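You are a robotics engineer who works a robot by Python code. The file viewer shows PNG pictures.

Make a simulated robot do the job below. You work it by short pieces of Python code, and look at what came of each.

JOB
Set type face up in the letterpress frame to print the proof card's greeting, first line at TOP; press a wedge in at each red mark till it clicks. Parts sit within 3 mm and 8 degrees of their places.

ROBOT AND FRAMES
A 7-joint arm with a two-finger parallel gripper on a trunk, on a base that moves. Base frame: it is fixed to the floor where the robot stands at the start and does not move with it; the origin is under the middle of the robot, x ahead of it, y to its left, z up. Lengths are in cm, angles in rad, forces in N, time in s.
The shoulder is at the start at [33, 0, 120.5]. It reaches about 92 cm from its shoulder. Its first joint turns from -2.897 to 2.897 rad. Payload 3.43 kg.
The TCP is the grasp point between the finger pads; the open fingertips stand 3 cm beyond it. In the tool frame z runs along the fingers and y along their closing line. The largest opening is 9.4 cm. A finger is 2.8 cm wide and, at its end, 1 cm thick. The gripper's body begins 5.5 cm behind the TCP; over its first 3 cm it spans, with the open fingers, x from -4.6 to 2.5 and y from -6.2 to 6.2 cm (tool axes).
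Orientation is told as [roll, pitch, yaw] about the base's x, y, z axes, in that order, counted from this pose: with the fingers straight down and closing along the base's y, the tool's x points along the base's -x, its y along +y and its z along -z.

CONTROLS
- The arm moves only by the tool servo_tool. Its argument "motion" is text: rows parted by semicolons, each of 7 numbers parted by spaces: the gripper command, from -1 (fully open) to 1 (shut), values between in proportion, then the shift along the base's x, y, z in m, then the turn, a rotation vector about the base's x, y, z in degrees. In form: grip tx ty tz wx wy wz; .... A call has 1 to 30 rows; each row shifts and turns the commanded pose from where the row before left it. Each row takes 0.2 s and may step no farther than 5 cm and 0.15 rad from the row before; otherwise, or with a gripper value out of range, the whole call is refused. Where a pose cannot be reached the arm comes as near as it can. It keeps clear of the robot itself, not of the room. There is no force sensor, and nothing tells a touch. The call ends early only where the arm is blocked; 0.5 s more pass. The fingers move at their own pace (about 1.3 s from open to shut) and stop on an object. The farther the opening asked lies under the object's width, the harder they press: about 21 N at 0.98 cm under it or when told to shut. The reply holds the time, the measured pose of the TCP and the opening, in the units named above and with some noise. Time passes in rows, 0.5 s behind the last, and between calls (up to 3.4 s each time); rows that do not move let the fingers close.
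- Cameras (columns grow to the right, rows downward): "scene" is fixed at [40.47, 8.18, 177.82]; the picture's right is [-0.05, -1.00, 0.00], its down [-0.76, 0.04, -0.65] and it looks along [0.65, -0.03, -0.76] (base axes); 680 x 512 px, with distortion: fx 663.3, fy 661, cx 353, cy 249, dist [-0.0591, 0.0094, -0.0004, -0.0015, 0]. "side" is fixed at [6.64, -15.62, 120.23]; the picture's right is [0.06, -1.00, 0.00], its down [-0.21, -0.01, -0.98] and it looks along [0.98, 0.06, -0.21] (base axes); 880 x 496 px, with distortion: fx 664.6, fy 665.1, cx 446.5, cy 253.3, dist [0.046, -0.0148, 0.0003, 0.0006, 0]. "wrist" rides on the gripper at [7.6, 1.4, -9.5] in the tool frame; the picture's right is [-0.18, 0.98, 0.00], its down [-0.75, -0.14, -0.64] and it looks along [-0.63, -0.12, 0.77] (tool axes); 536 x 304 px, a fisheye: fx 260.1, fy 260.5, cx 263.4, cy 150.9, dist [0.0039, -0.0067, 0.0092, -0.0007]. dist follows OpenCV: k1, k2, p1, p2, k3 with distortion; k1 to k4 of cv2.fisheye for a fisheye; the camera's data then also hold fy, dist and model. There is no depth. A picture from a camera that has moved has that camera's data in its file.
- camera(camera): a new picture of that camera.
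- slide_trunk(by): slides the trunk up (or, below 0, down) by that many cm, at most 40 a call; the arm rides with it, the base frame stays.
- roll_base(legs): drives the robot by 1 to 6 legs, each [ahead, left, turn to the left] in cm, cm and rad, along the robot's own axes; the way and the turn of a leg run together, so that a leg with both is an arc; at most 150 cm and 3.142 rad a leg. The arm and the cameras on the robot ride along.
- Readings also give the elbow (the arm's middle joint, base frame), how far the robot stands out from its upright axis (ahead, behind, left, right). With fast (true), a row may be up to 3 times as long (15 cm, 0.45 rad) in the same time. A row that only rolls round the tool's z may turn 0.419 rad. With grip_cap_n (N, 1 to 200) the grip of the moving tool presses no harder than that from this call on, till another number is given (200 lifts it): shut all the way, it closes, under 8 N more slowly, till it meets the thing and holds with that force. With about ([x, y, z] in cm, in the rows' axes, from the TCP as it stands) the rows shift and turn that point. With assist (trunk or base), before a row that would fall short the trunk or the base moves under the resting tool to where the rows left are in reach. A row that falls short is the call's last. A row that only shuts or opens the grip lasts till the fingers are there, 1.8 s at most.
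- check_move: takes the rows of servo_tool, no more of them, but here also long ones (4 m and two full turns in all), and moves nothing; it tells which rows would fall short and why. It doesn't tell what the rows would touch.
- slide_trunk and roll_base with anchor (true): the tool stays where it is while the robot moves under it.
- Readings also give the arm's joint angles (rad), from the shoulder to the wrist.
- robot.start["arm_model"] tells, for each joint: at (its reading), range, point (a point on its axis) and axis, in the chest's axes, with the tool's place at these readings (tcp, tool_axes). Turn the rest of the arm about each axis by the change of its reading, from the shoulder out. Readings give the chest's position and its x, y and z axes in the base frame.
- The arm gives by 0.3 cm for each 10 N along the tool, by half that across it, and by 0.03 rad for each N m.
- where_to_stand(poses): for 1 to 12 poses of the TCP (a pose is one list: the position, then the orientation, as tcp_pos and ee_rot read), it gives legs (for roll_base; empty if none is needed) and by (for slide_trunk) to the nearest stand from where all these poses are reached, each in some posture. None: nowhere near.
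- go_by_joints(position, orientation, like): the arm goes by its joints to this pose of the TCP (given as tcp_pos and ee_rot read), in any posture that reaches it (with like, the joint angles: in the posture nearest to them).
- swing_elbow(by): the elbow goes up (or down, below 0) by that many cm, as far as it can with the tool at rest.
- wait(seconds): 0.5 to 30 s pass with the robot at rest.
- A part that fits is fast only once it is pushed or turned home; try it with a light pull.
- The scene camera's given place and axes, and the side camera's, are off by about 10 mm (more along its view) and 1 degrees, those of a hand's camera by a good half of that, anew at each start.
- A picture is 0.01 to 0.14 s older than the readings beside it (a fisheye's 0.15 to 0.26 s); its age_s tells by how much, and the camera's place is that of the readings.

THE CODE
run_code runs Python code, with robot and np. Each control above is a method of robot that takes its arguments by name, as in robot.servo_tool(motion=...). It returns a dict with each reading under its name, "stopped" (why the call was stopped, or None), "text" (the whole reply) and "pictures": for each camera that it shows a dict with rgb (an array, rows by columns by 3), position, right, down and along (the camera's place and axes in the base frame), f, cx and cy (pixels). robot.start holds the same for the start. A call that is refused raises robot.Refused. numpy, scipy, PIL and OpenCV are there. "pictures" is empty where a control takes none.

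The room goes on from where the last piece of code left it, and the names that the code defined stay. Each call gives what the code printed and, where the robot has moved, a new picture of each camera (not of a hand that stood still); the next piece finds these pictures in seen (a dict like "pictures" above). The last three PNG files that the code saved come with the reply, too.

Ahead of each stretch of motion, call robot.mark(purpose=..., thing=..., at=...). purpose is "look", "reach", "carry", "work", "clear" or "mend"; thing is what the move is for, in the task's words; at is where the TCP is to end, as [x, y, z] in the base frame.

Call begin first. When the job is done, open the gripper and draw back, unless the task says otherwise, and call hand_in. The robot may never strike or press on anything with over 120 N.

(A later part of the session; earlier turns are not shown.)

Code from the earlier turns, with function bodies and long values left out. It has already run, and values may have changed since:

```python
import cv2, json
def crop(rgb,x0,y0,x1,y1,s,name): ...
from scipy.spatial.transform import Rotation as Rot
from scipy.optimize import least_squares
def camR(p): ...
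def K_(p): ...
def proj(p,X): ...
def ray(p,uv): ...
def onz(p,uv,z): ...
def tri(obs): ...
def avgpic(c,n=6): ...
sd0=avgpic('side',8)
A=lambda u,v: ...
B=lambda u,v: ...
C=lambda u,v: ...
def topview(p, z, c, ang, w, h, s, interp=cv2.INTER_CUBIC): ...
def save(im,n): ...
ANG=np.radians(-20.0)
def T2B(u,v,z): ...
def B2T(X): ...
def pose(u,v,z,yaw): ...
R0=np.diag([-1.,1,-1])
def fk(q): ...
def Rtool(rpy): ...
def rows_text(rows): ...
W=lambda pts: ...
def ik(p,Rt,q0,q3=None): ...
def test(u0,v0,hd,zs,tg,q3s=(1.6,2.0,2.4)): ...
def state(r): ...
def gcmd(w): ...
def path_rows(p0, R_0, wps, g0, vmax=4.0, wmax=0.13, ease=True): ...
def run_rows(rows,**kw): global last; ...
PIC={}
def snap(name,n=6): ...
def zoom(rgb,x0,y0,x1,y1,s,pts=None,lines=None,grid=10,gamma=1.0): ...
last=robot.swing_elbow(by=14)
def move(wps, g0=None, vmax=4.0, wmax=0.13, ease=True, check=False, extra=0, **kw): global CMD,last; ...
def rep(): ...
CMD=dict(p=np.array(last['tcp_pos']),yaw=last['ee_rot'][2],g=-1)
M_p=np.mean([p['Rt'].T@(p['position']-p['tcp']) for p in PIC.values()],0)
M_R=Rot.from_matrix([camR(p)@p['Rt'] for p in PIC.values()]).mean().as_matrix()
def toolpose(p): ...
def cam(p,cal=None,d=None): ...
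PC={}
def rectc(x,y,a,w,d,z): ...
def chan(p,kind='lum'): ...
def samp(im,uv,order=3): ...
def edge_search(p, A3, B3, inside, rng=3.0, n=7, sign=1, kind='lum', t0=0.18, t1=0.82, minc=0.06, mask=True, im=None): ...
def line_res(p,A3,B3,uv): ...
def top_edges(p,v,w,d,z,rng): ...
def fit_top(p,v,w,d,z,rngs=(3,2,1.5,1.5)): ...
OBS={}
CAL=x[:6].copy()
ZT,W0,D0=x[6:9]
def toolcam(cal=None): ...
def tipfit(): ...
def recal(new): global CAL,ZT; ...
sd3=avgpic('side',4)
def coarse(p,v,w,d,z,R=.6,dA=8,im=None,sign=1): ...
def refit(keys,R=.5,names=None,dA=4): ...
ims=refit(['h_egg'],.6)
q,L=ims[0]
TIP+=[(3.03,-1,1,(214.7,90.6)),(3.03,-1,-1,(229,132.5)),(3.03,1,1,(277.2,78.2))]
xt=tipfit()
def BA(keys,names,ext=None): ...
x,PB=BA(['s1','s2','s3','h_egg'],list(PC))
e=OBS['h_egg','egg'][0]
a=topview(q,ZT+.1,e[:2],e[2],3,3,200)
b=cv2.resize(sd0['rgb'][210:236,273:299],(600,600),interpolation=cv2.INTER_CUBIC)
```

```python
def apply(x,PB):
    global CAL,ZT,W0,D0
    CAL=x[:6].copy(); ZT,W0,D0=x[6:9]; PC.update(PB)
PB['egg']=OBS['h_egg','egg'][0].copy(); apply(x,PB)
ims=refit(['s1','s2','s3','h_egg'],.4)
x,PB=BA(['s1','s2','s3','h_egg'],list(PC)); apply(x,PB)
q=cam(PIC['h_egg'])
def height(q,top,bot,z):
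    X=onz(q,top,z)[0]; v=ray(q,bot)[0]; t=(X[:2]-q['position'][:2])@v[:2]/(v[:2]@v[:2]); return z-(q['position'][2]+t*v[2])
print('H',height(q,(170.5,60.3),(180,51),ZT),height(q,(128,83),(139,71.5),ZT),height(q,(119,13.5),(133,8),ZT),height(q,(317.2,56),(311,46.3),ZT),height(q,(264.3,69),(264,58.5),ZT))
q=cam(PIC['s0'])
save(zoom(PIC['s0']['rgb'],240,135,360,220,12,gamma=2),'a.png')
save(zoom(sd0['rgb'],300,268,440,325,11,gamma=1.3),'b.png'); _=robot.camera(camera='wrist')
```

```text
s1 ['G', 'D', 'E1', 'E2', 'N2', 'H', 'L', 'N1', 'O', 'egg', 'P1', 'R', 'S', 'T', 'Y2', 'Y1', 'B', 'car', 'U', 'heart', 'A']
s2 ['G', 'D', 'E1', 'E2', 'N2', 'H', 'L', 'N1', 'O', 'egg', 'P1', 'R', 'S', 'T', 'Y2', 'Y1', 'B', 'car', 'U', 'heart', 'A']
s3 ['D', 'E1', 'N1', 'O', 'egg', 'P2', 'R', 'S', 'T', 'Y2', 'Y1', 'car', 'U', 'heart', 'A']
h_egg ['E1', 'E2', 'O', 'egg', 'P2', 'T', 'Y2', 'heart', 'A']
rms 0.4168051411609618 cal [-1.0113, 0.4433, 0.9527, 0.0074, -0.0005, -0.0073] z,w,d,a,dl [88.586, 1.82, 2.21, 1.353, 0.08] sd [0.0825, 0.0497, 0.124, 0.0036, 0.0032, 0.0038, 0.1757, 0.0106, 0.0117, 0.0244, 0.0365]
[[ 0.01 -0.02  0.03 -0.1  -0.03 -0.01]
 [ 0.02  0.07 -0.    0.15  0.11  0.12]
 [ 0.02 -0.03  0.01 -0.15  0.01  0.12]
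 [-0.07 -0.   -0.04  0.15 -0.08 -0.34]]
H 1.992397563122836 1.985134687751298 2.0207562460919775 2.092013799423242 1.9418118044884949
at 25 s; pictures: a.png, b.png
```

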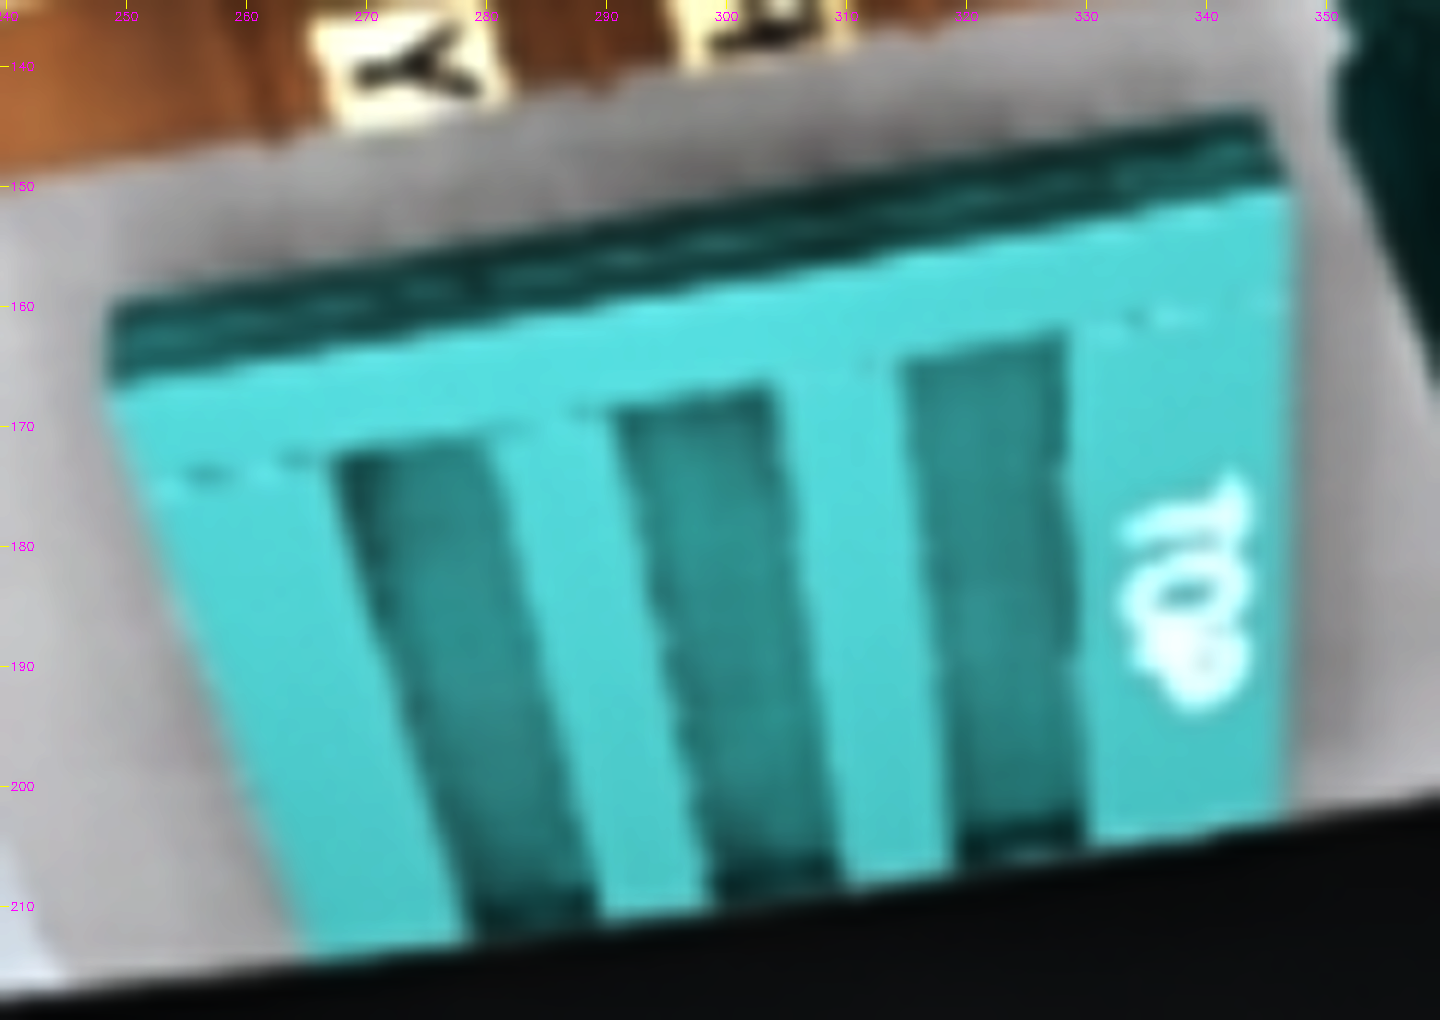

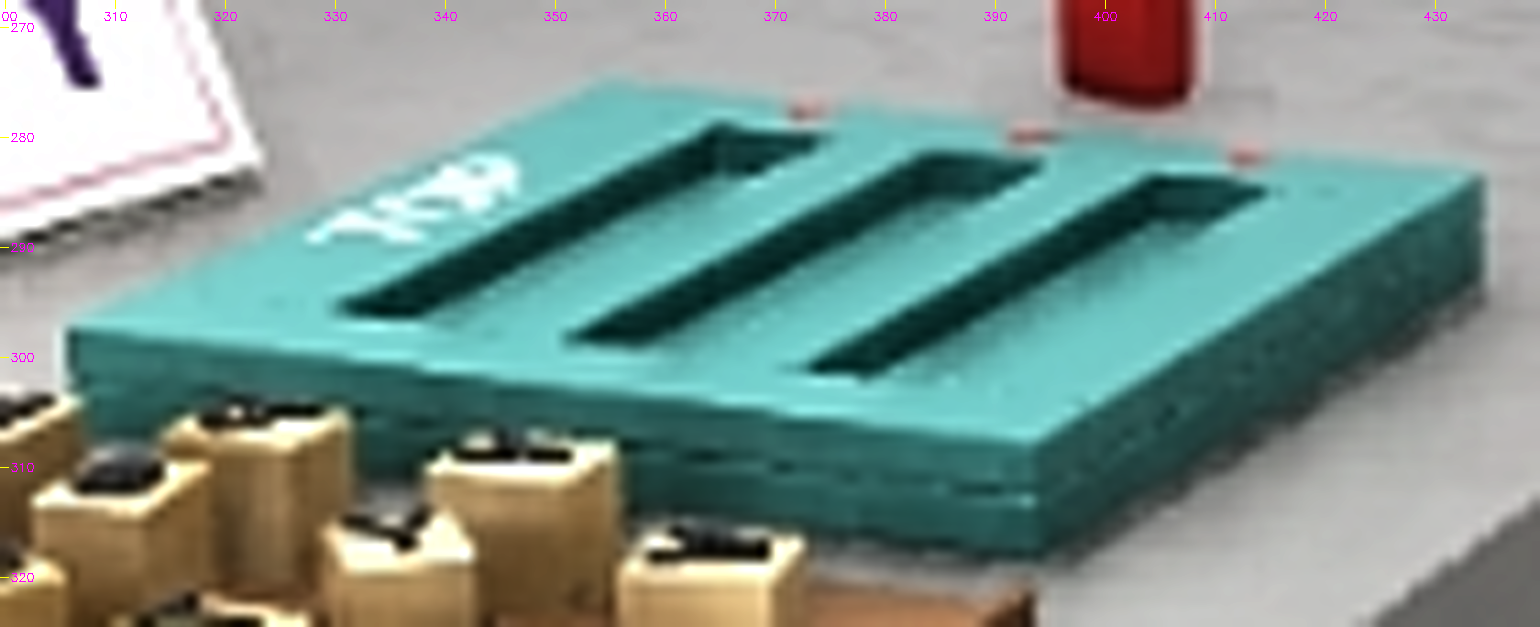

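```python
def poly(x,y,a,w,d): return rectc(x,y,a,w,d,0)[:,:2]
def pdist(P,Q):
    # signed distance of two convex polygons
    best=-1e9
    for A_,B_ in((P,Q),(Q,P)):
        for i in range(len(A_)):
            e=A_[(i+1)%len(A_)]-A_[i]; n=np.array([e[1],-e[0]])/np.linalg.norm(e); best=max(best,((B_-A_[i])@n).min())
    if best<=0: return best
    m=1e9
    for A_,B_ in((P,Q),(Q,P)):
        for i in range(len(A_)):
            e=A_[(i+1)%len(A_)]-A_[i]; t=np.clip((B_-A_[i])@e/(e@e),0,1); m=min(m,np.linalg.norm(B_-A_[i]-t[:,None]*e,axis=1).min())
    return m
def fingers(x,y,yaw,op):
    n=np.array([-np.sin(yaw),np.cos(yaw)]); return [poly(*(np.array([x,y])+s*n*(op/2+.55)),yaw,2.8,1.1) for s in(-1,1)]
def room(x,y,yaw,op,others):
    out=[]
    for F in fingers(x,y,yaw,op):
        d={n:pdist(F,poly(*PC[n],1.8,2.2)) for n in others}; n=min(d,key=d.get); out.append((n,round(d[n],2)))
    return out
order=['egg','Y1','P2','P1','O','H','R','E1','T','S','A','E2','Y2','N1','N2','U','B','car']
left=set(PC)
for n in order:
    left.discard(n); v=PC[n]; yaw=v[2]+(np.pi/2 if n=='egg' else 0); o=0 if n=='egg' else .65
    print(n,B2T([*v[:2],0])[0,:2],'%.1f'%np.degrees(v[2]-ANG),room(v[0]+o*np.cos(yaw),v[1]+o*np.sin(yaw),yaw,2.5 if n=='egg' else 2.9,left),room(v[0]-o*np.cos(yaw),v[1]-o*np.sin(yaw),yaw,2.9,left))
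q=cam(PIC['s2'])
save(topview(q,87.8,T2B(0,2,0)[:2],ANG,24,22,40),'a.png')
save(topview(cam(PIC['s3']),87.8,T2B(0,2,0)[:2],ANG,24,22,40),'b.png'); _=robot.camera(camera='wrist')
```

```text
egg [-14.96   4.41] -79.4 [('P2', np.float64(0.71)), ('N2', np.float64(0.33))] [('P2', np.float64(0.71)), ('N2', np.float64(0.13))]
Y1 [-11.63  -0.19] 2.6 [('A', np.float64(1.87)), ('P2', np.float64(0.84))] [('A', np.float64(0.99)), ('P2', np.float64(0.84))]
P2 [-11.72   4.31] 1.8 [('Y2', np.float64(2.86)), ('N2', np.float64(0.37))] [('Y2', np.float64(1.9)), ('N2', np.float64(0.37))]
P1 [-30.84  -0.04] 5.9 [('R', np.float64(0.55)), ('L', np.float64(0.5))] [('B', np.float64(0.71)), ('H', np.float64(0.95))]
O [-18.88   4.02] -26.0 [('T', np.float64(0.34)), ('E1', np.float64(1.05))] [('N1', np.float64(0.38)), ('E1', np.float64(0.35))]
H [-30.93   4.68] -5.4 [('L', np.float64(0.43)), ('G', np.float64(0.34))] [('L', np.float64(1.72)), ('G', np.float64(1.42))]
R [-26.87  -0.57] -19.9 [('car', np.float64(0.87)), ('S', np.float64(-0.31))] [('car', np.float64(1.51)), ('L', np.float64(0.33))]
E1 [-19.85   8.66] 0.0 [('E2', np.float64(1.3)), ('E2', np.float64(0.48))] [('N1', np.float64(0.63)), ('D', np.float64(1.16))]
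T [-19.64  -0.36] -0.4 [('heart', np.float64(0.85)), ('Y2', np.float64(1.76))] [('U', np.float64(0.32)), ('N1', np.float64(1.18))]
S [-23.65  -0.45] 2.7 [('U', np.float64(0.27)), ('N1', np.float64(1.03))] [('U', np.float64(0.35)), ('N1', np.float64(1.03))]
A [-14.45  -5.06] 193.8 [('Y2', np.float64(0.65)), ('heart', np.float64(2.71))] [('Y2', np.float64(0.65)), ('heart', np.float64(3.84))]
E2 [-16.34   9.51] 4.1 [('N2', np.float64(0.01)), ('N2', np.float64(2.01))] [('N2', np.float64(1.31)), ('N2', np.float64(2.51))]
Y2 [-15.56  -0.67] -45.7 [('heart', np.float64(1.83)), ('N2', np.float64(5.67))] [('heart', np.float64(1.83)), ('N2', np.float64(4.85))]
N1 [-22.94   4.34] 7.1 [('L', np.float64(3.28)), ('D', np.float64(0.6))] [('L', np.float64(2.01)), ('D', np.float64(0.6))]
N2 [-12.99   8.17] 87.6 [('D', np.float64(11.31)), ('D', np.float64(7.31))] [('D', np.float64(11.31)), ('D', np.float64(7.31))]
U [-22.6  -4.4] 187.2 [('car', np.float64(1.56)), ('car', np.float64(0.93))] [('heart', np.float64(1.14)), ('heart', np.float64(-0.09))]
B [-30.85  -4.72] 157.9 [('car', np.float64(2.46)), ('car', np.float64(3.47))] [('car', np.float64(1.18)), ('car', np.float64(2.36))]
car [-26.37  -5.75] 9.5 [('heart', np.float64(3.79)), ('heart', np.float64(4.14))] [('heart', np.float64(5.09)), ('heart', np.float64(5.42))]
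at 25 s; pictures: a.png, b.png
```

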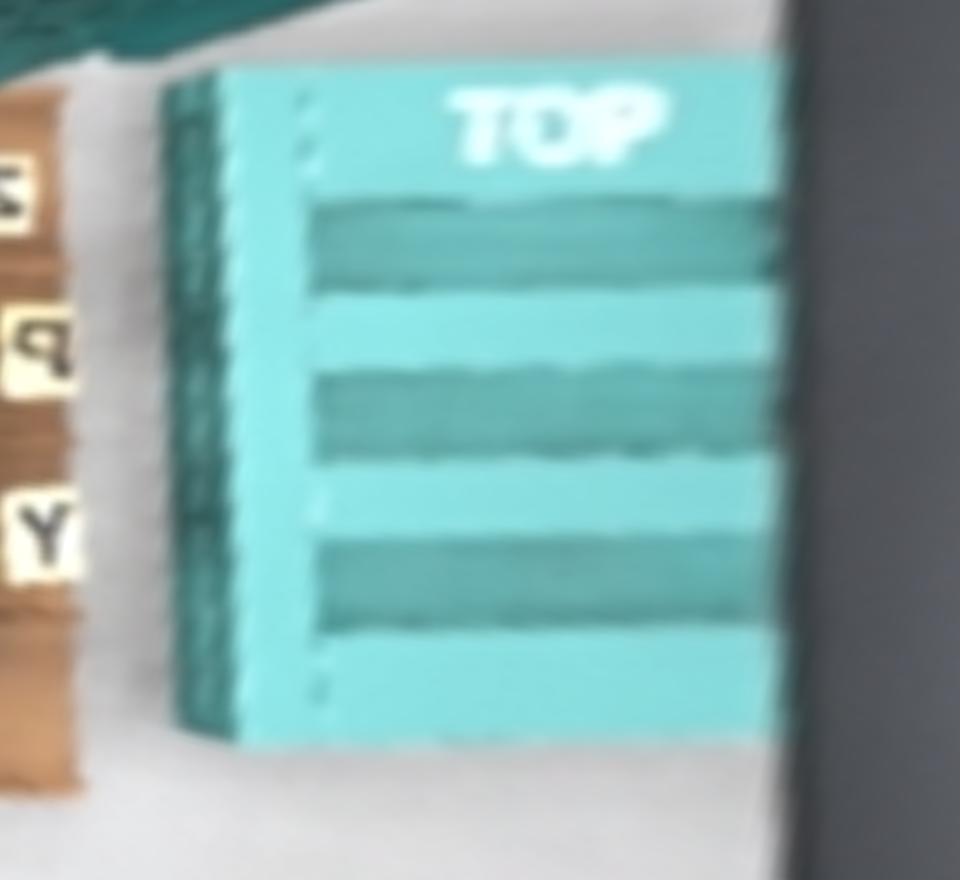

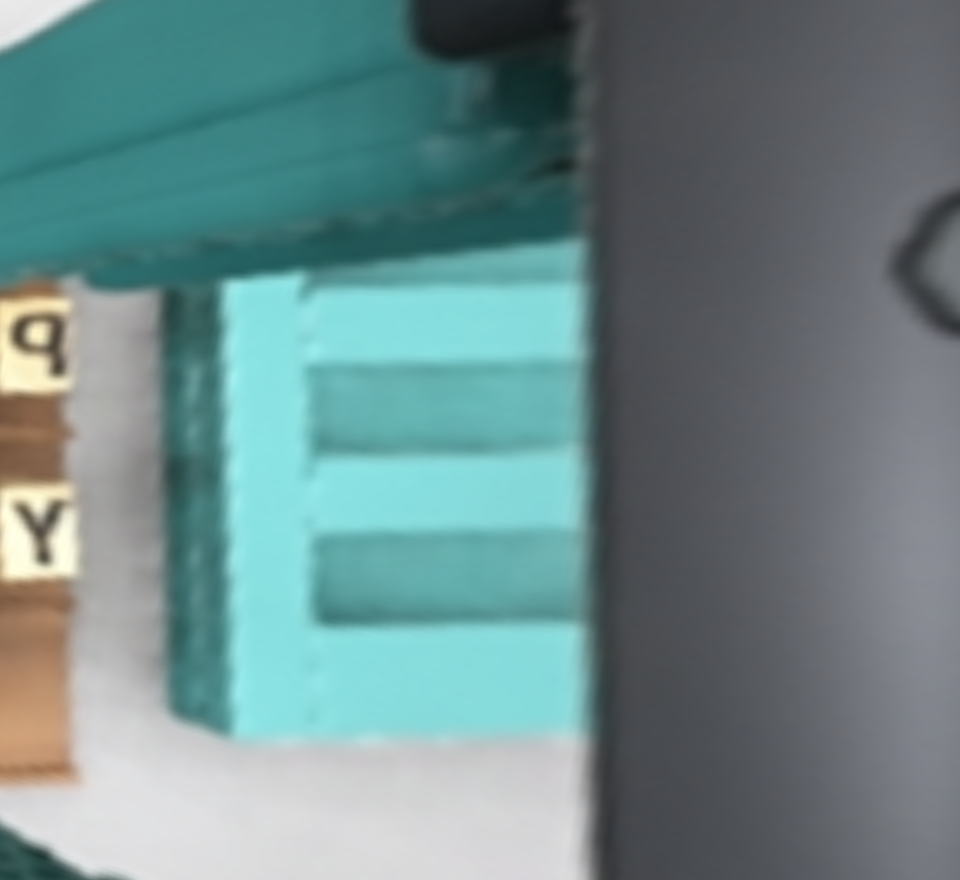

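```python
def meas_pose(p): 
    t,R=toolpose(p); rpy=Rot.from_matrix(R@R0.T).as_euler('xyz'); return t,rpy
def wrap(a): return (a+np.pi)%(2*np.pi)-np.pi
def rel_target(p,pos,yaw,k=1.0):
    t,rpy=meas_pose(p); return np.array(pos)+k*(CMD['p']-t), CMD['yaw']+wrap(yaw-rpy[2])
def grip(w,**kw):
    global last
    last=robot.servo_tool(motion=rows_text([[gcmd(w),0,0,0,0,0,0]]),**kw); CMD['g']=gcmd(w); return last
ims=refit(['h_egg'],.3); v=OBS['h_egg','egg'][0]; print(v,PC['egg'])
yaw=v[2]+np.pi/2; ex=np.array([np.cos(yaw),np.sin(yaw),0]); ey=np.array([-ex[1],ex[0],0])
tgt=np.array([v[0],v[1],ZT+3-.88])-0.2*ex-0.05*ey
P,Y=rel_target(PIC['h_egg'],tgt,yaw); print(P,Y,CMD)
robot.mark(purpose='reach',thing='egg type',at=[float(a) for a in tgt])
move([([P[0],P[1],P[2]+2],Y,2.55),(P,Y,2.55)],vmax=1.8); rep(); p=snap('g_egg0',3)
grip(1.0); rep(); p=snap('g_egg1',6)
save(np.hstack([zoom(PIC[k]['rgb'],190,60,330,190,5.5,gamma=.8) for k in('g_egg0','g_egg1')]),'a.png')
```

```text
h_egg ['E1', 'E2', 'O', 'egg', 'P2', 'T', 'Y2', 'heart', 'A']
[104.33  13.25  -1.74] [104.25  13.27  -1.73]
[104.08  13.2   90.71] -0.16811535924011833 {'p': array([103.83,  13.44,  95.08]), 'yaw': np.float64(-0.14263274299066442), 'g': 0.36170212765957455}
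t 26.3 tcp [104.04, 13.31, 90.75] err [-0.04  0.11  0.04] rot [-0.002, 0.002, -0.166] yawerr 0.002 open 2.58 q [-1.702, 1.351, 1.843, 1.841, -1.285, -1.377, 0.054] elbow [72.61, 19.95, 118.81] chest [76.78, -16.18, 127.77] None
t 27.1 tcp [104.04, 13.32, 90.71] err [-0.04  0.12 -0.  ] rot [-0.002, 0.002, -0.166] yawerr 0.002 open 1.69 q [-1.702, 1.349, 1.843, 1.84, -1.285, -1.377, 0.054] elbow [72.53, 19.9, 118.76] chest [76.78, -16.18, 127.77] None
at 27 s; pictures: scene, wrist, side, a.png
```

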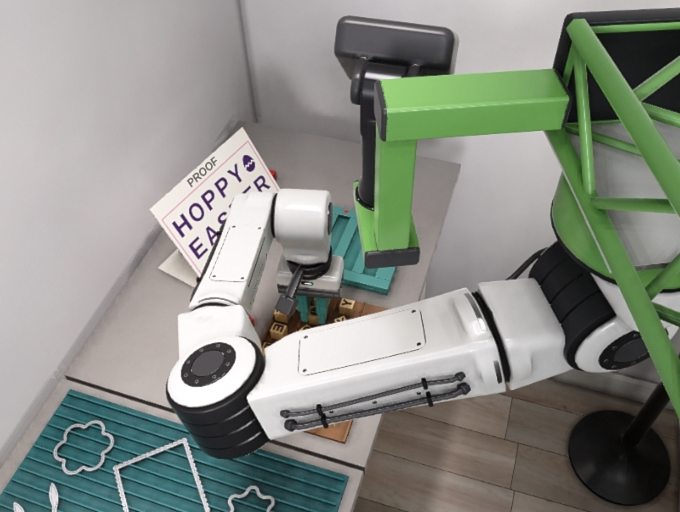

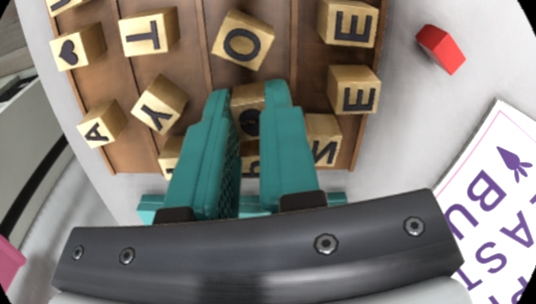

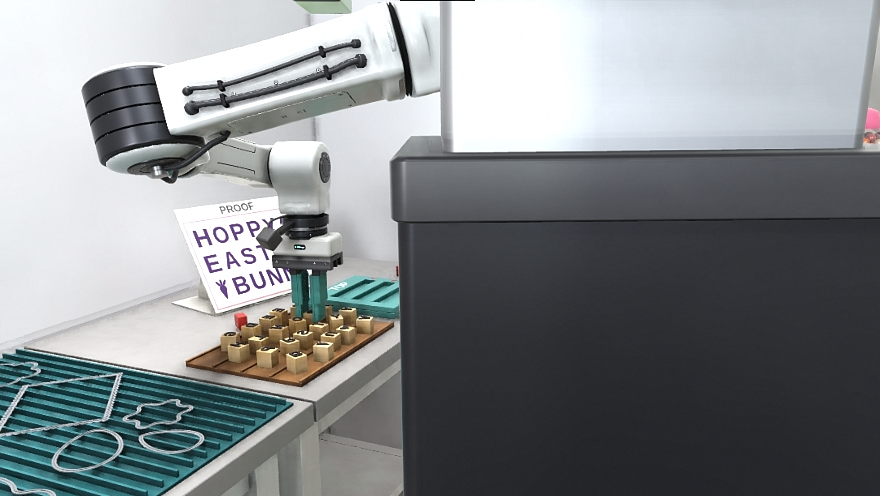

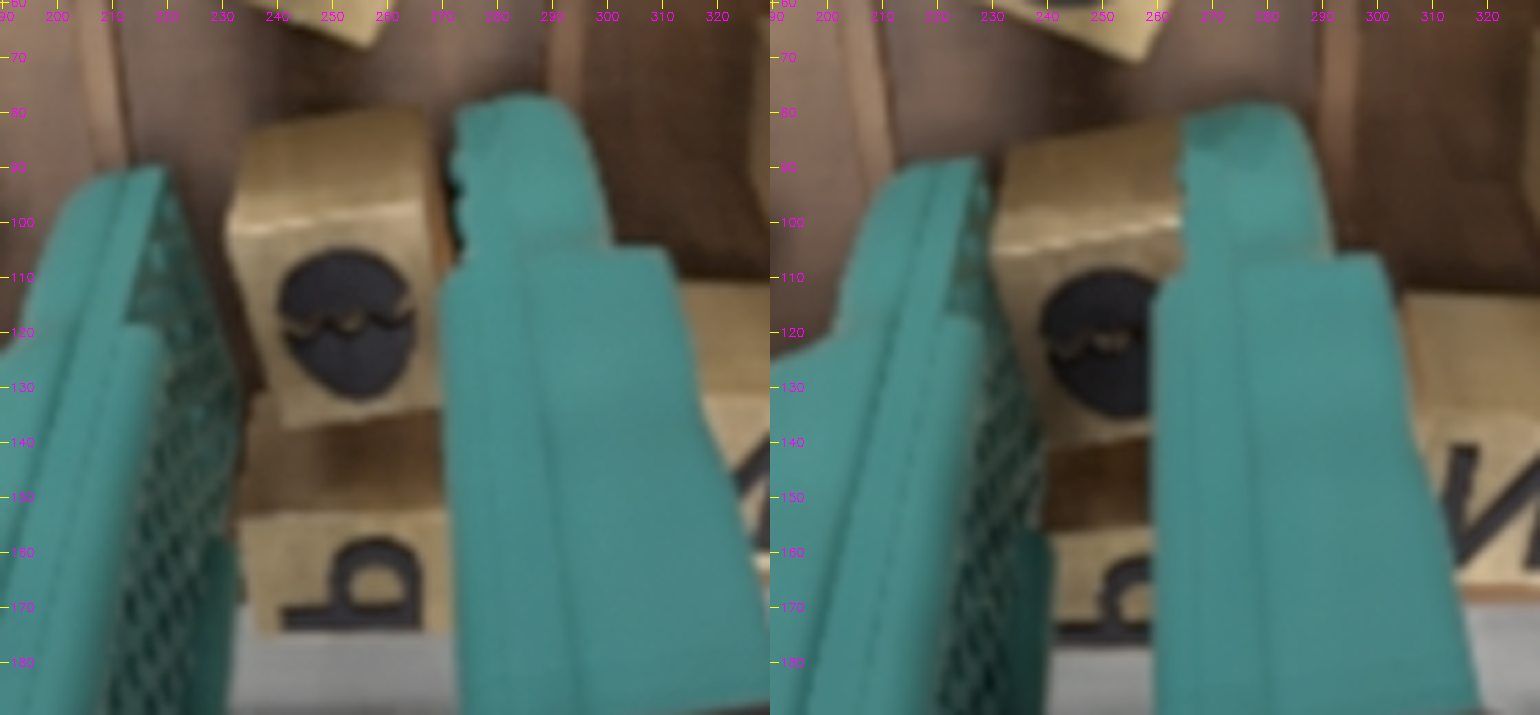

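```python
p=snap('g_egg2',6)
d=cv2.phaseCorrelate(chan(PIC['g_egg1'])[0:170,30:200],chan(p)[0:170,30:200]); print('shift',d, p['position']-PIC['g_egg1']['position'])
ims=refit(['g_egg2'],.4,names=[n for n in PC if n!='egg'])
OBS.pop(('s3','egg'),None)
x,PB=BA(['s1','s2','h_egg','g_egg2'],list(PC)); apply(x,PB)
q,L=ims[0]; q=cam(p)
save(zoom(q['rgb'],30,0,400,200,4,None,L+[proj(q,rectc(*PC['egg'],W0,D0,ZT)[[0,1,2,3,0]]),proj(q,rectc(*PC['egg'],W0,D0,ZT-2)[[0,1,2,3,0]])],grid=20,gamma=.8),'a.png')
print([ (k,PIC[k]['age_s']) for k in PIC])
```

```text
shift ((0.0008885518655006308, -0.007738741113755054), 0.9999799876719984) [0. 0. 0.]
g_egg2 ['E1', 'E2', 'N2', 'O', 'T', 'Y2', 'heart', 'A']
rms 0.4647041988101677 cal [-1.0283, 0.4004, 0.9334, 0.0053, -0.003, -0.009] z,w,d,a,dl [88.58, 1.804, 2.208, 1.35, 0.08] sd [0.0784, 0.0438, 0.1264, 0.0028, 0.0028, 0.0035, 0.1474, 0.0079, 0.0085, 0.024, 0.0376]
[[ 0.02 -0.04  0.03 -0.21 -0.06  0.01]
 [ 0.02  0.05 -0.    0.07  0.07  0.14]
 [-0.06  0.03 -0.01  0.16 -0.02 -0.28]
 [ 0.   -0.04 -0.02 -0.01  0.01  0.06]]
[('s0', 0.205), ('s1', 0.223), ('s2', 0.209), ('s3', 0.218), ('h_egg', 0.221), ('g_egg0', 0.223), ('g_egg1', 0.224), ('g_egg2', 0.224)]
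at 27 s; pictures: a.png
```

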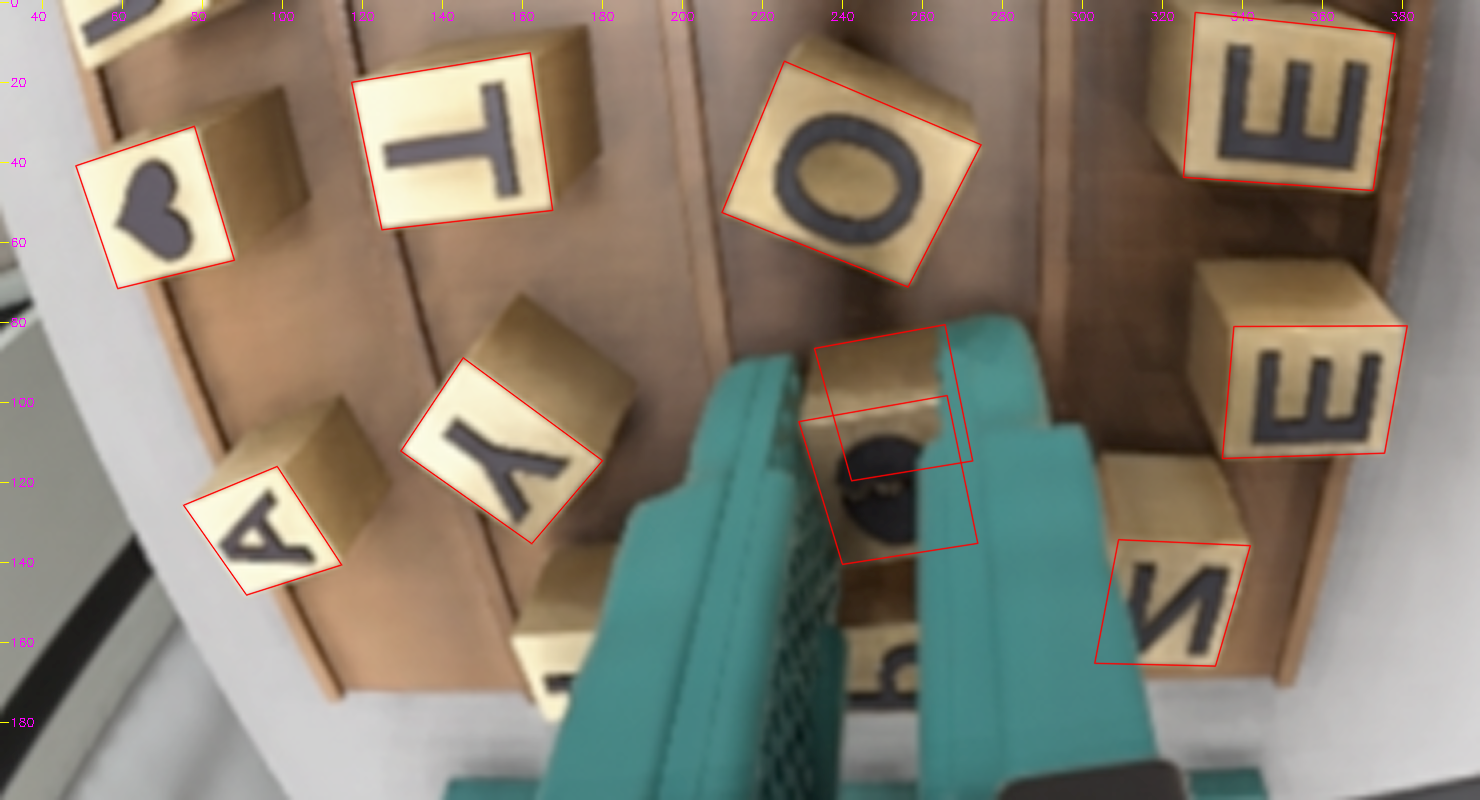

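```python
def go(pts,check=False,settle=1,**kw):
    # pts: list of (pos, yaw, opening), one per row
    global CMD
    rows=[];p=CMD['p'].copy();y=CMD['yaw']
    for P,Y,w in pts:
        rows.append([gcmd(w),*((np.array(P)-p)/100),0,0,np.degrees(Y-y)]); p=np.array(P,float);y=Y
    rows+=[[rows[-1][0],0,0,0,0,0,0]]*settle
    if check:
        t=robot.check_move(motion=rows_text(rows[:30]))['text']
        if 'every row is in reach' not in t: print(t); raise Exception('not in reach')
    run_rows(rows,**kw); CMD=dict(p=p,yaw=y,g=rows[-1][0])
    if last['stopped']: raise Exception('stopped')
    return last
def curw(): return (1-CMD['g'])*9.4/2
def line(P,Y=None,w=None,n=None,p0=None,y0=None,w0=None,v=2.0):
    p0=CMD['p'] if p0 is None else p0; y0=CMD['yaw'] if y0 is None else y0; w0=curw() if w0 is None else w0
    Y=y0 if Y is None else Y; w=w0 if w is None else w; P=np.array(P,float)
    n=n or max(1,int(np.ceil(np.linalg.norm(P-p0)/v)),int(np.ceil(abs(Y-y0)/.12)))
    s=np.arange(1,n+1)/n; s=1-(1-s)**1.5
    return [(p0+(P-p0)*a,y0+(Y-y0)*a,w0+(w-w0)*a) for a in s]
def transfer(P,Y,w,lift,arch=.8,w_lift=None,vmax=3.6,wmax=.135):
    # straight up by lift, then an arch to P
    p0=CMD['p'];y0=CMD['yaw'];w0=curw() if w_lift is None else w_lift;P=np.array(P,float); pts=[]
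    if lift>0:
        for a in((.35,1) if lift>1.6 else (1,)): pts.append((p0+[0,0,lift*a],y0,w0))
    p1=p0+[0,0,lift]; n=int(np.ceil(max(np.linalg.norm(P-p1)/vmax,abs(Y-y0)/wmax)))+2
    wt=np.ones(n); wt[0]=.4; wt[-1]=.25
    if n>4: wt[-2]=.75; wt[1]=.85
    s=np.cumsum(wt)/wt.sum()
    for a in s: pts.append((p1+(P-p1)*a+[0,0,arch*np.sin(np.pi*a**.8)],y0+(Y-y0)*a,w0+(w-w0)*a))
    return pts
HOLD=dict(zt=float(meas_pose(PIC['g_egg2'])[0][2]-ZT)); print(HOLD)
FY=ANG+np.radians(.7)
tgt=T2B(-3.0,6.8-.15,93.3)
robot.mark(purpose='carry',thing='egg type',at=[float(tgt[0]),float(tgt[1]),91.1])
go(transfer(tgt,FY+np.pi/2,1.0,2.7),check=True,settle=2); rep(); p=snap('p_egg0',6)
save(zoom(p['rgb'],100,0,440,220,4.5,gamma=.9),'a.png')
save(topview(cam(p),87.8,T2B(0,2,0)[:2],ANG,24,22,40),'b.png')
```

```text
{'zt': 2.0769984833848696}
t 30.6 tcp [116.3, 11.27, 93.31] err [ 0.04 -0.01  0.01] rot [-0.005, -0.002, 1.234] yawerr 0.000 open 1.69 q [-1.382, 1.276, 1.627, 1.592, -1.272, -1.52, -1.374] elbow [83.91, 18.6, 116.65] chest [76.75, -16.21, 127.41] None
at 31 s; pictures: scene, wrist, side, a.png, b.png
```

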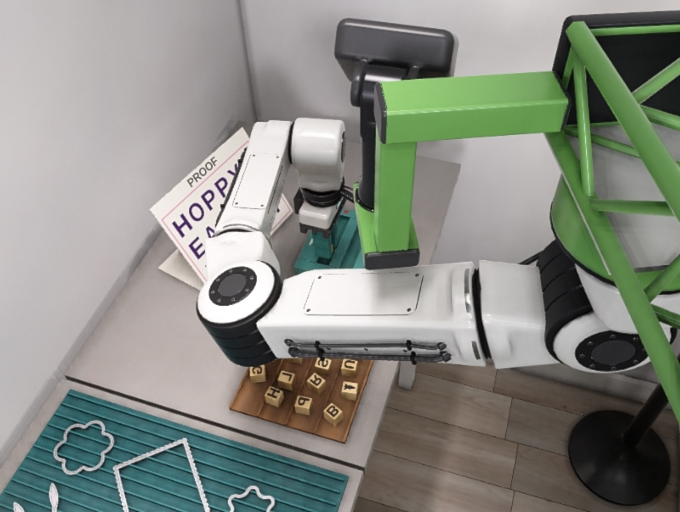

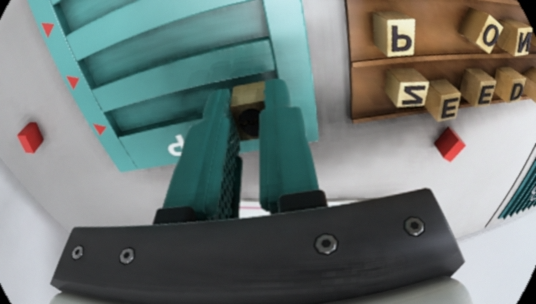

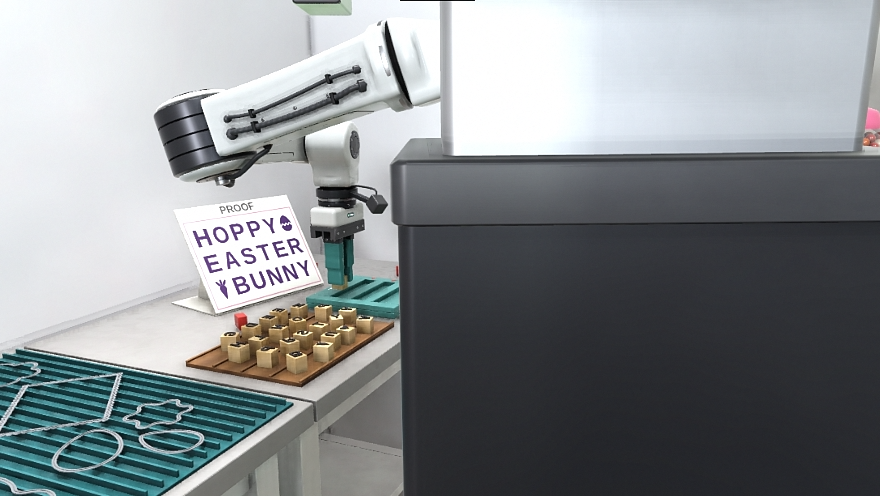

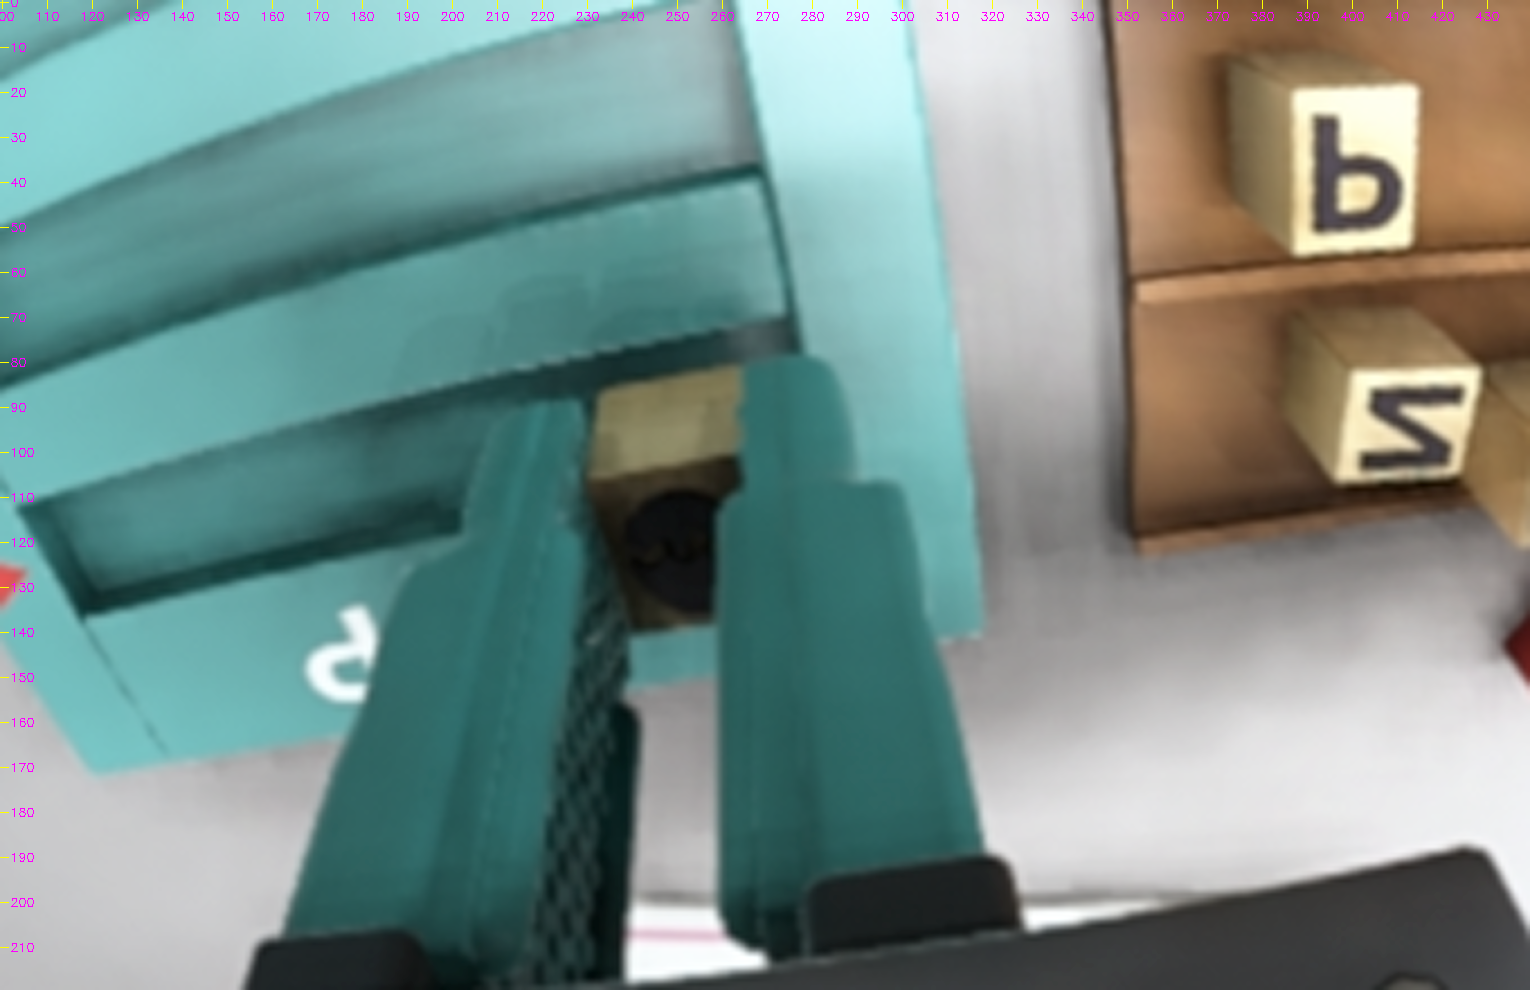

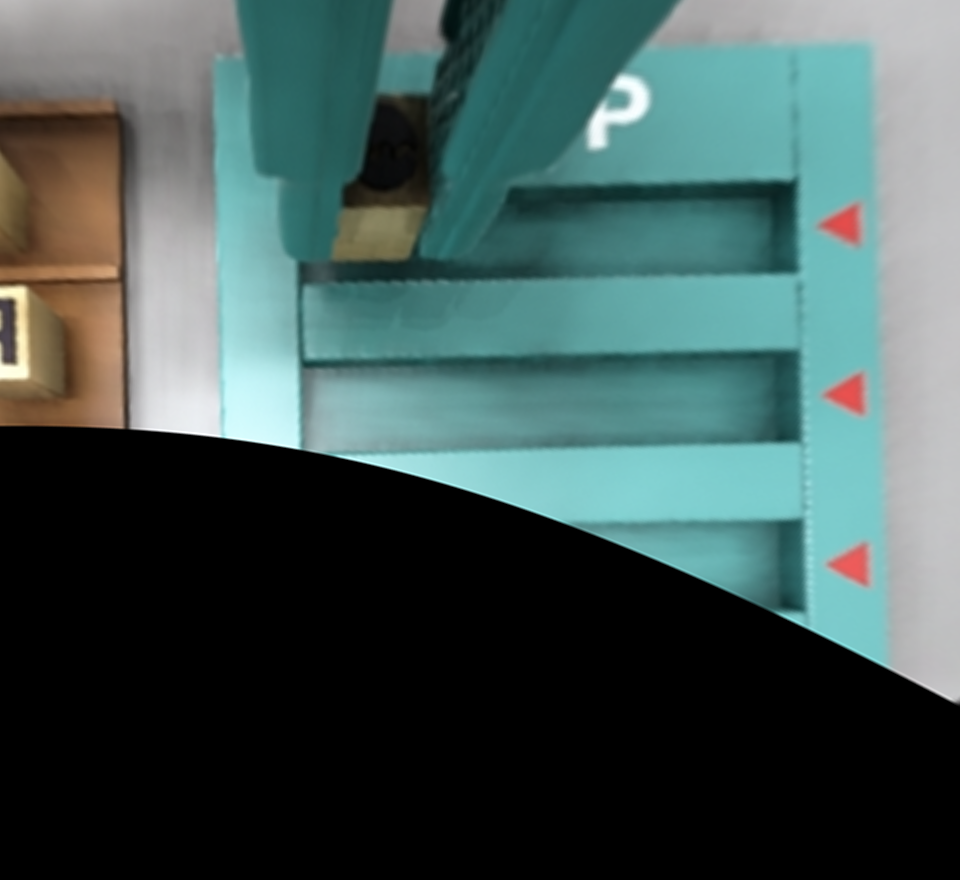

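```python
def boxpts(x0,x1,y0,y1,z0,z1): return np.array([[x,y,z] for x in(x0,x1) for y in(y0,y1) for z in(z0,z1)])
def handmask(p,held=None,extra=()):
    tc=toolcam(); m=np.zeros((304,536),np.uint8); h=p['open']/2
    B_=[]
    for s in(-1,1):
        B_+= [boxpts(-1.42,1.42,s*(h-.02),s*(h+1.2),.2,3.03),boxpts(-1.55,1.55,s*(h-.05),s*(h+1.75),-4.5,.55)]
    if held is not None: B_.append(held)
    for b in B_:
        pts=np.vstack([b[i]+(b[j]-b[i])*t for i in range(8) for j in range(i) for t in(0,.25,.5,.75,1)])
        cv2.fillConvexPoly(m,cv2.convexHull(proj(tc,pts).round().astype(np.int32)),1)
    cv2.fillPoly(m,[np.array([[0,304],[50,280],[66,212],[160,205],[270,200],[280,186],[430,170],[470,190],[470,265],[536,304]],np.int32)],1)
    q=cam(p)
    for b in extra: cv2.fillConvexPoly(m,cv2.convexHull(proj(q,b).round().astype(np.int32)),1)
    return m.astype(float)
def heldbox(dx,w,d,zt,H=2.0): return boxpts(dx-w/2-.05,dx+w/2+.05,-d/2-.03,d/2+.03,zt-.15,zt+H+.03)
FR=dict(x=0,y=0,a=FY,z=87.8,L=12.4,W=2.3,P=4.22,eu=8.25,ev=8.5)
FR['x'],FR['y']=T2B(1.85,2.9,0)[:2]
FK=['x','y','a','z','L','W','P','eu','ev']
def F2B(F,u,v,z=None):
    c,s=np.cos(F['a']),np.sin(F['a']); u,v=np.broadcast_arrays(np.array(u,float),np.array(v,float)); return np.stack([F['x']+u*c-v*s,F['y']+u*s+v*c,np.full(u.shape,F['z'] if z is None else z)],-1)
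def B2F(F,X):
    c,s=np.cos(F['a']),np.sin(F['a']); d=np.array(X,float)[...,:2]-[F['x'],F['y']]; return np.stack([d[...,0]*c+d[...,1]*s,-d[...,0]*s+d[...,1]*c],-1)
def fedges(F):
    E=[];h=F['L']/2;w=F['W']/2
    for k in(1,0,-1):
        v=k*F['P']; ins=F2B(F,0,v)
        for s in(-1,1):
            E.append((F2B(F,-h,v+s*w),F2B(F,h,v+s*w),ins,40,.03,-1)); E.append((F2B(F,s*h,v-w),F2B(F,s*h,v+w),ins,8,.15,-1))
    return E
def frame_obs(p,F,rng):
    q=cam(p); q['ch_teal']=p['mask']; im=(chan(p)**.6); out=[]
    for A_,B_,ins,n,t,sg in fedges(F):
        tt=np.linspace(t,1-t,n); uv=proj(q,A_+(B_-A_)*tt[:,None]); dep=(A_+(B_-A_)*tt[:,None]-q['position'])@q['along']
        e=edge_search(q,A_,B_,ins,rng,n,sg,t0=t,t1=1-t,minc=.035,im=im) if (dep>0).all() else np.zeros((0,2))
        if len(e): e=e[np.hypot(e[:,0]-263,e[:,1]-151)<285]
        out.append(e)
    return out
def frame_res(q,F,obs): return np.concatenate([line_res(q,e[0],e[1],o) for e,o in zip(fedges(F),obs) if len(o)]+[np.zeros(0)])
def fit_frame(p,F,free=('x','y','a'),rngs=(3,2,1.5),prior=None):
    F=dict(F); q=cam(p)
    for rng in rngs:
        obs=frame_obs(p,F,rng); x0=np.array([F[k] for k in free])
        def f(x): return np.r_[frame_res(q,{**F,**dict(zip(free,x))},obs),(x-x0)*.5]
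        s=least_squares(f,x0,loss='cauchy',f_scale=.35); F.update(zip(free,map(float,s.x)))
    return F,obs,np.median(np.abs(s.fun))
def fdraw(q,F): return [proj(q,e[0]+(e[1]-e[0])*np.linspace(0,1,12)[:,None]) for e in fedges(F)]
p=PIC['p_egg0']; p['mask']=handmask(p,heldbox(-.15,2.2,1.8,2.08))
for k in('s1','s2','h_egg','g_egg2'): PIC[k]['mask']=handmask(PIC[k])
F1,obs,e=fit_frame(p,FR,('x','y','a','L','W','P')); print(F1,e)
FO={'p_egg0':obs}
for k in('s1','s2','h_egg'):
    F2,FO[k],e=fit_frame(PIC[k],F1); print(k,[round(F2[a]-F1[a],3) for a in 'xya'],e,sum(map(len,FO[k])))
ims=refit(['p_egg0'],.5,names=['P2','N2','E2','E1','O','N1','D']); q,L=ims[0]
im=zoom(p['rgb'],20,0,536,200,3,np.vstack(obs),L+fdraw(q,F1),grid=20,gamma=.9); save(im,'a.png'); _=robot.camera(camera='wrist')
```

```text
{'x': 119.53711647484646, 'y': 6.170621427172669, 'a': -0.32698802676929256, 'z': 87.8, 'L': 12.390815770357424, 'W': 2.3468008298074214, 'P': 4.237478350166592, 'eu': 8.25, 'ev': 8.5} 0.09212391343434433
s1 [-0.103, 0.005, 0.001] 0.1107358500728967 80
s2 [0.012, -0.204, -0.001] 0.11057834200848206 79
h_egg [0.138, -0.099, 0.008] 0.076693880901812 14
p_egg0 ['E1', 'E2', 'N2', 'N1', 'O', 'P2']
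at 31 s; pictures: a.png
```

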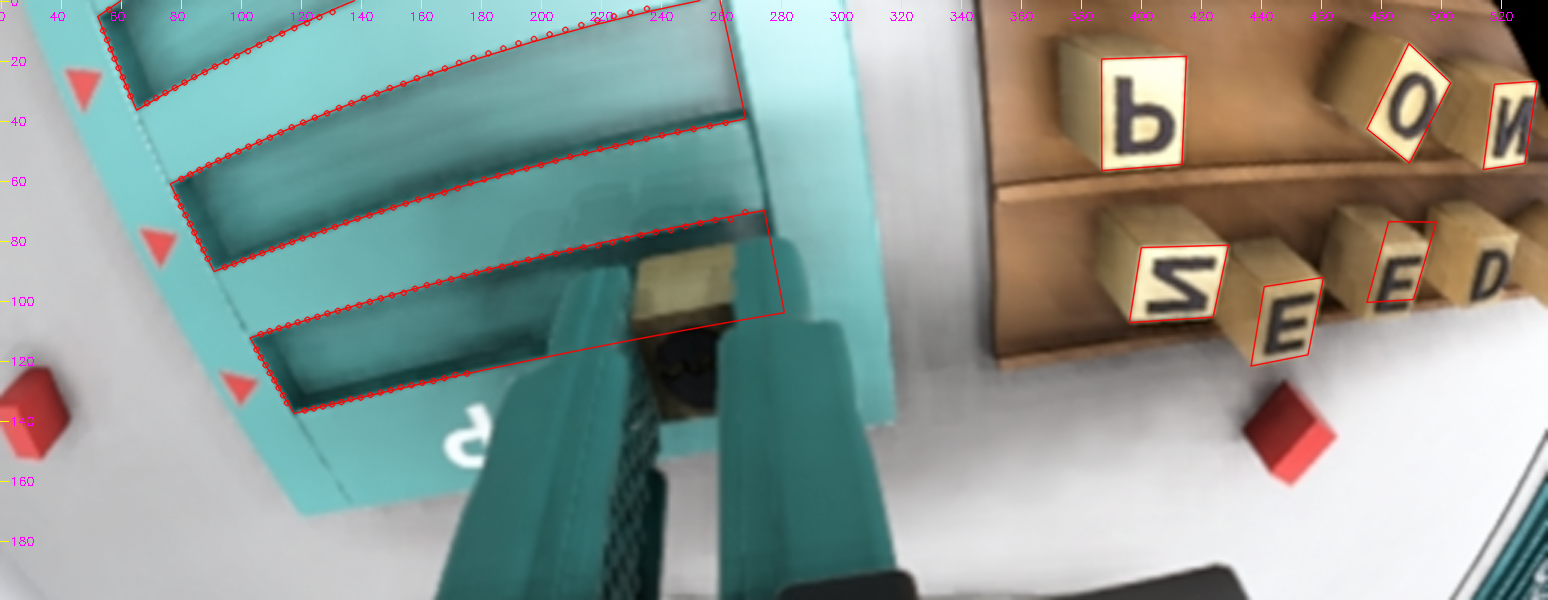

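```python
OBS.pop(('p_egg0','E1'),None); OBS.pop(('p_egg0','N1'),None)
F1['L']+=.1; F1['x'],F1['y']=F2B(F1,-.05,0)[:2]
F1,obs,e=fit_frame(p,F1,('x','y','a','L','W','P'),(4,2,1.5)); print(F1,e,[len(o) for o in obs]); FO['p_egg0']=obs
FP=['x','y','a','z','L','W','P']
def BA2(keys,names,F,sig=(.05,.002)):
    ob=[(k,n) for (k,n) in OBS if k in keys and n in names]; names=[n for n in names if any(o[1]==n for o in ob)]
    x0=np.r_[CAL,ZT,W0,D0,1.35,0.08,[F[k] for k in FP],np.zeros(6*len(keys)),np.concatenate([[OBS[o][0] for o in ob if o[1]==n][-1] for n in names])]; a=18;b=a+6*len(keys)
    RY={}
    def f(x):
        cs={k:cam(PIC[k],x[:6],x[a+6*i:a+6+6*i]) for i,k in enumerate(keys)}; r=[]
        for k,n in ob:
            j=names.index(n); c=rectc(*x[b+3*j:b+3*j+3],x[7],x[8],x[6]); E=OBS[k,n][1]
            r+=[line_res(cs[k],c[i],c[(i+1)%4],E[i])/.6 for i in range(4) if len(E[i])]
        Fx={**F,**dict(zip(FP,x[11:18]))}
        for k in keys:
            if k in FO: r.append(frame_res(cs[k],Fx,FO[k])/.6)
        X=np.array([[sx*x[9],sy*(o/2+x[10]),3] for o,sy,sx,uv in TIP]); r.append(((proj(toolcam(x[:6]),X)-np.array([t[3] for t in TIP]))/.7).ravel())
        r.append(x[:6]/[1,1,1,.012,.012,.012]); r.append((x[a:b].reshape(-1,6)/([sig[0]]*3+[sig[1]]*3)).ravel())
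        return np.concatenate(r)
    s=least_squares(f,x0,loss='soft_l1',x_scale='jac',max_nfev=15); x=s.x
    sd=np.sqrt(np.diag(np.linalg.pinv(s.jac.T@s.jac)))
    print('rms',np.sqrt(np.mean(s.fun**2)),'cal',np.round(x[:6],4).tolist(),'z,w,d,a,dl',np.round(x[6:11],3).tolist(),'frame',np.round(x[11:18],3).tolist(),'sd',np.round(sd[:18],3).tolist()); print(np.round(x[a:b].reshape(-1,6)*[1,1,1,100,100,100],2))
    return x,{n:x[b+3*j:b+3*j+3] for j,n in enumerate(names)},{**F,**dict(zip(FP,map(float,x[11:18])))}
x,PB,F2=BA2(['s1','s2','h_egg','g_egg2','p_egg0'],list(PC),F1)
```

```text
{'x': 119.45794662806101, 'y': 6.19853419862978, 'a': -0.32724061442330926, 'z': 87.8, 'L': 12.5584977225985, 'W': 2.3469245258656355, 'P': 4.236154353229337, 'eu': 8.25, 'ev': 8.5} 0.08479565386087749 [40, 0, 17, 8, 36, 8, 40, 8, 1, 0, 18, 8]
rms 0.46191408505844 cal [-0.9602, 0.399, 0.8451, 0.0061, -0.0039, -0.0091] z,w,d,a,dl [88.712, 1.797, 2.201, 1.363, 0.107] frame [119.424, 6.144, -0.326, 88.02, 12.487, 2.344, 4.218] sd [0.058, 0.04, 0.102, 0.002, 0.002, 0.003, 0.102, 0.006, 0.006, 0.02, 0.033, 0.083, 0.061, 0.004, 0.106, 0.053, 0.01, 0.015]
[[ 0.   -0.04  0.01 -0.21 -0.07  0.02]
 [ 0.02  0.04 -0.03  0.06  0.11  0.11]
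 [-0.07  0.05 -0.02  0.13  0.04 -0.29]
 [-0.01 -0.03 -0.01 -0.06  0.03  0.03]
 [ 0.04 -0.01  0.07  0.11  0.04  0.04]]
at 31 s; pictures: none, as the robot has not moved
```

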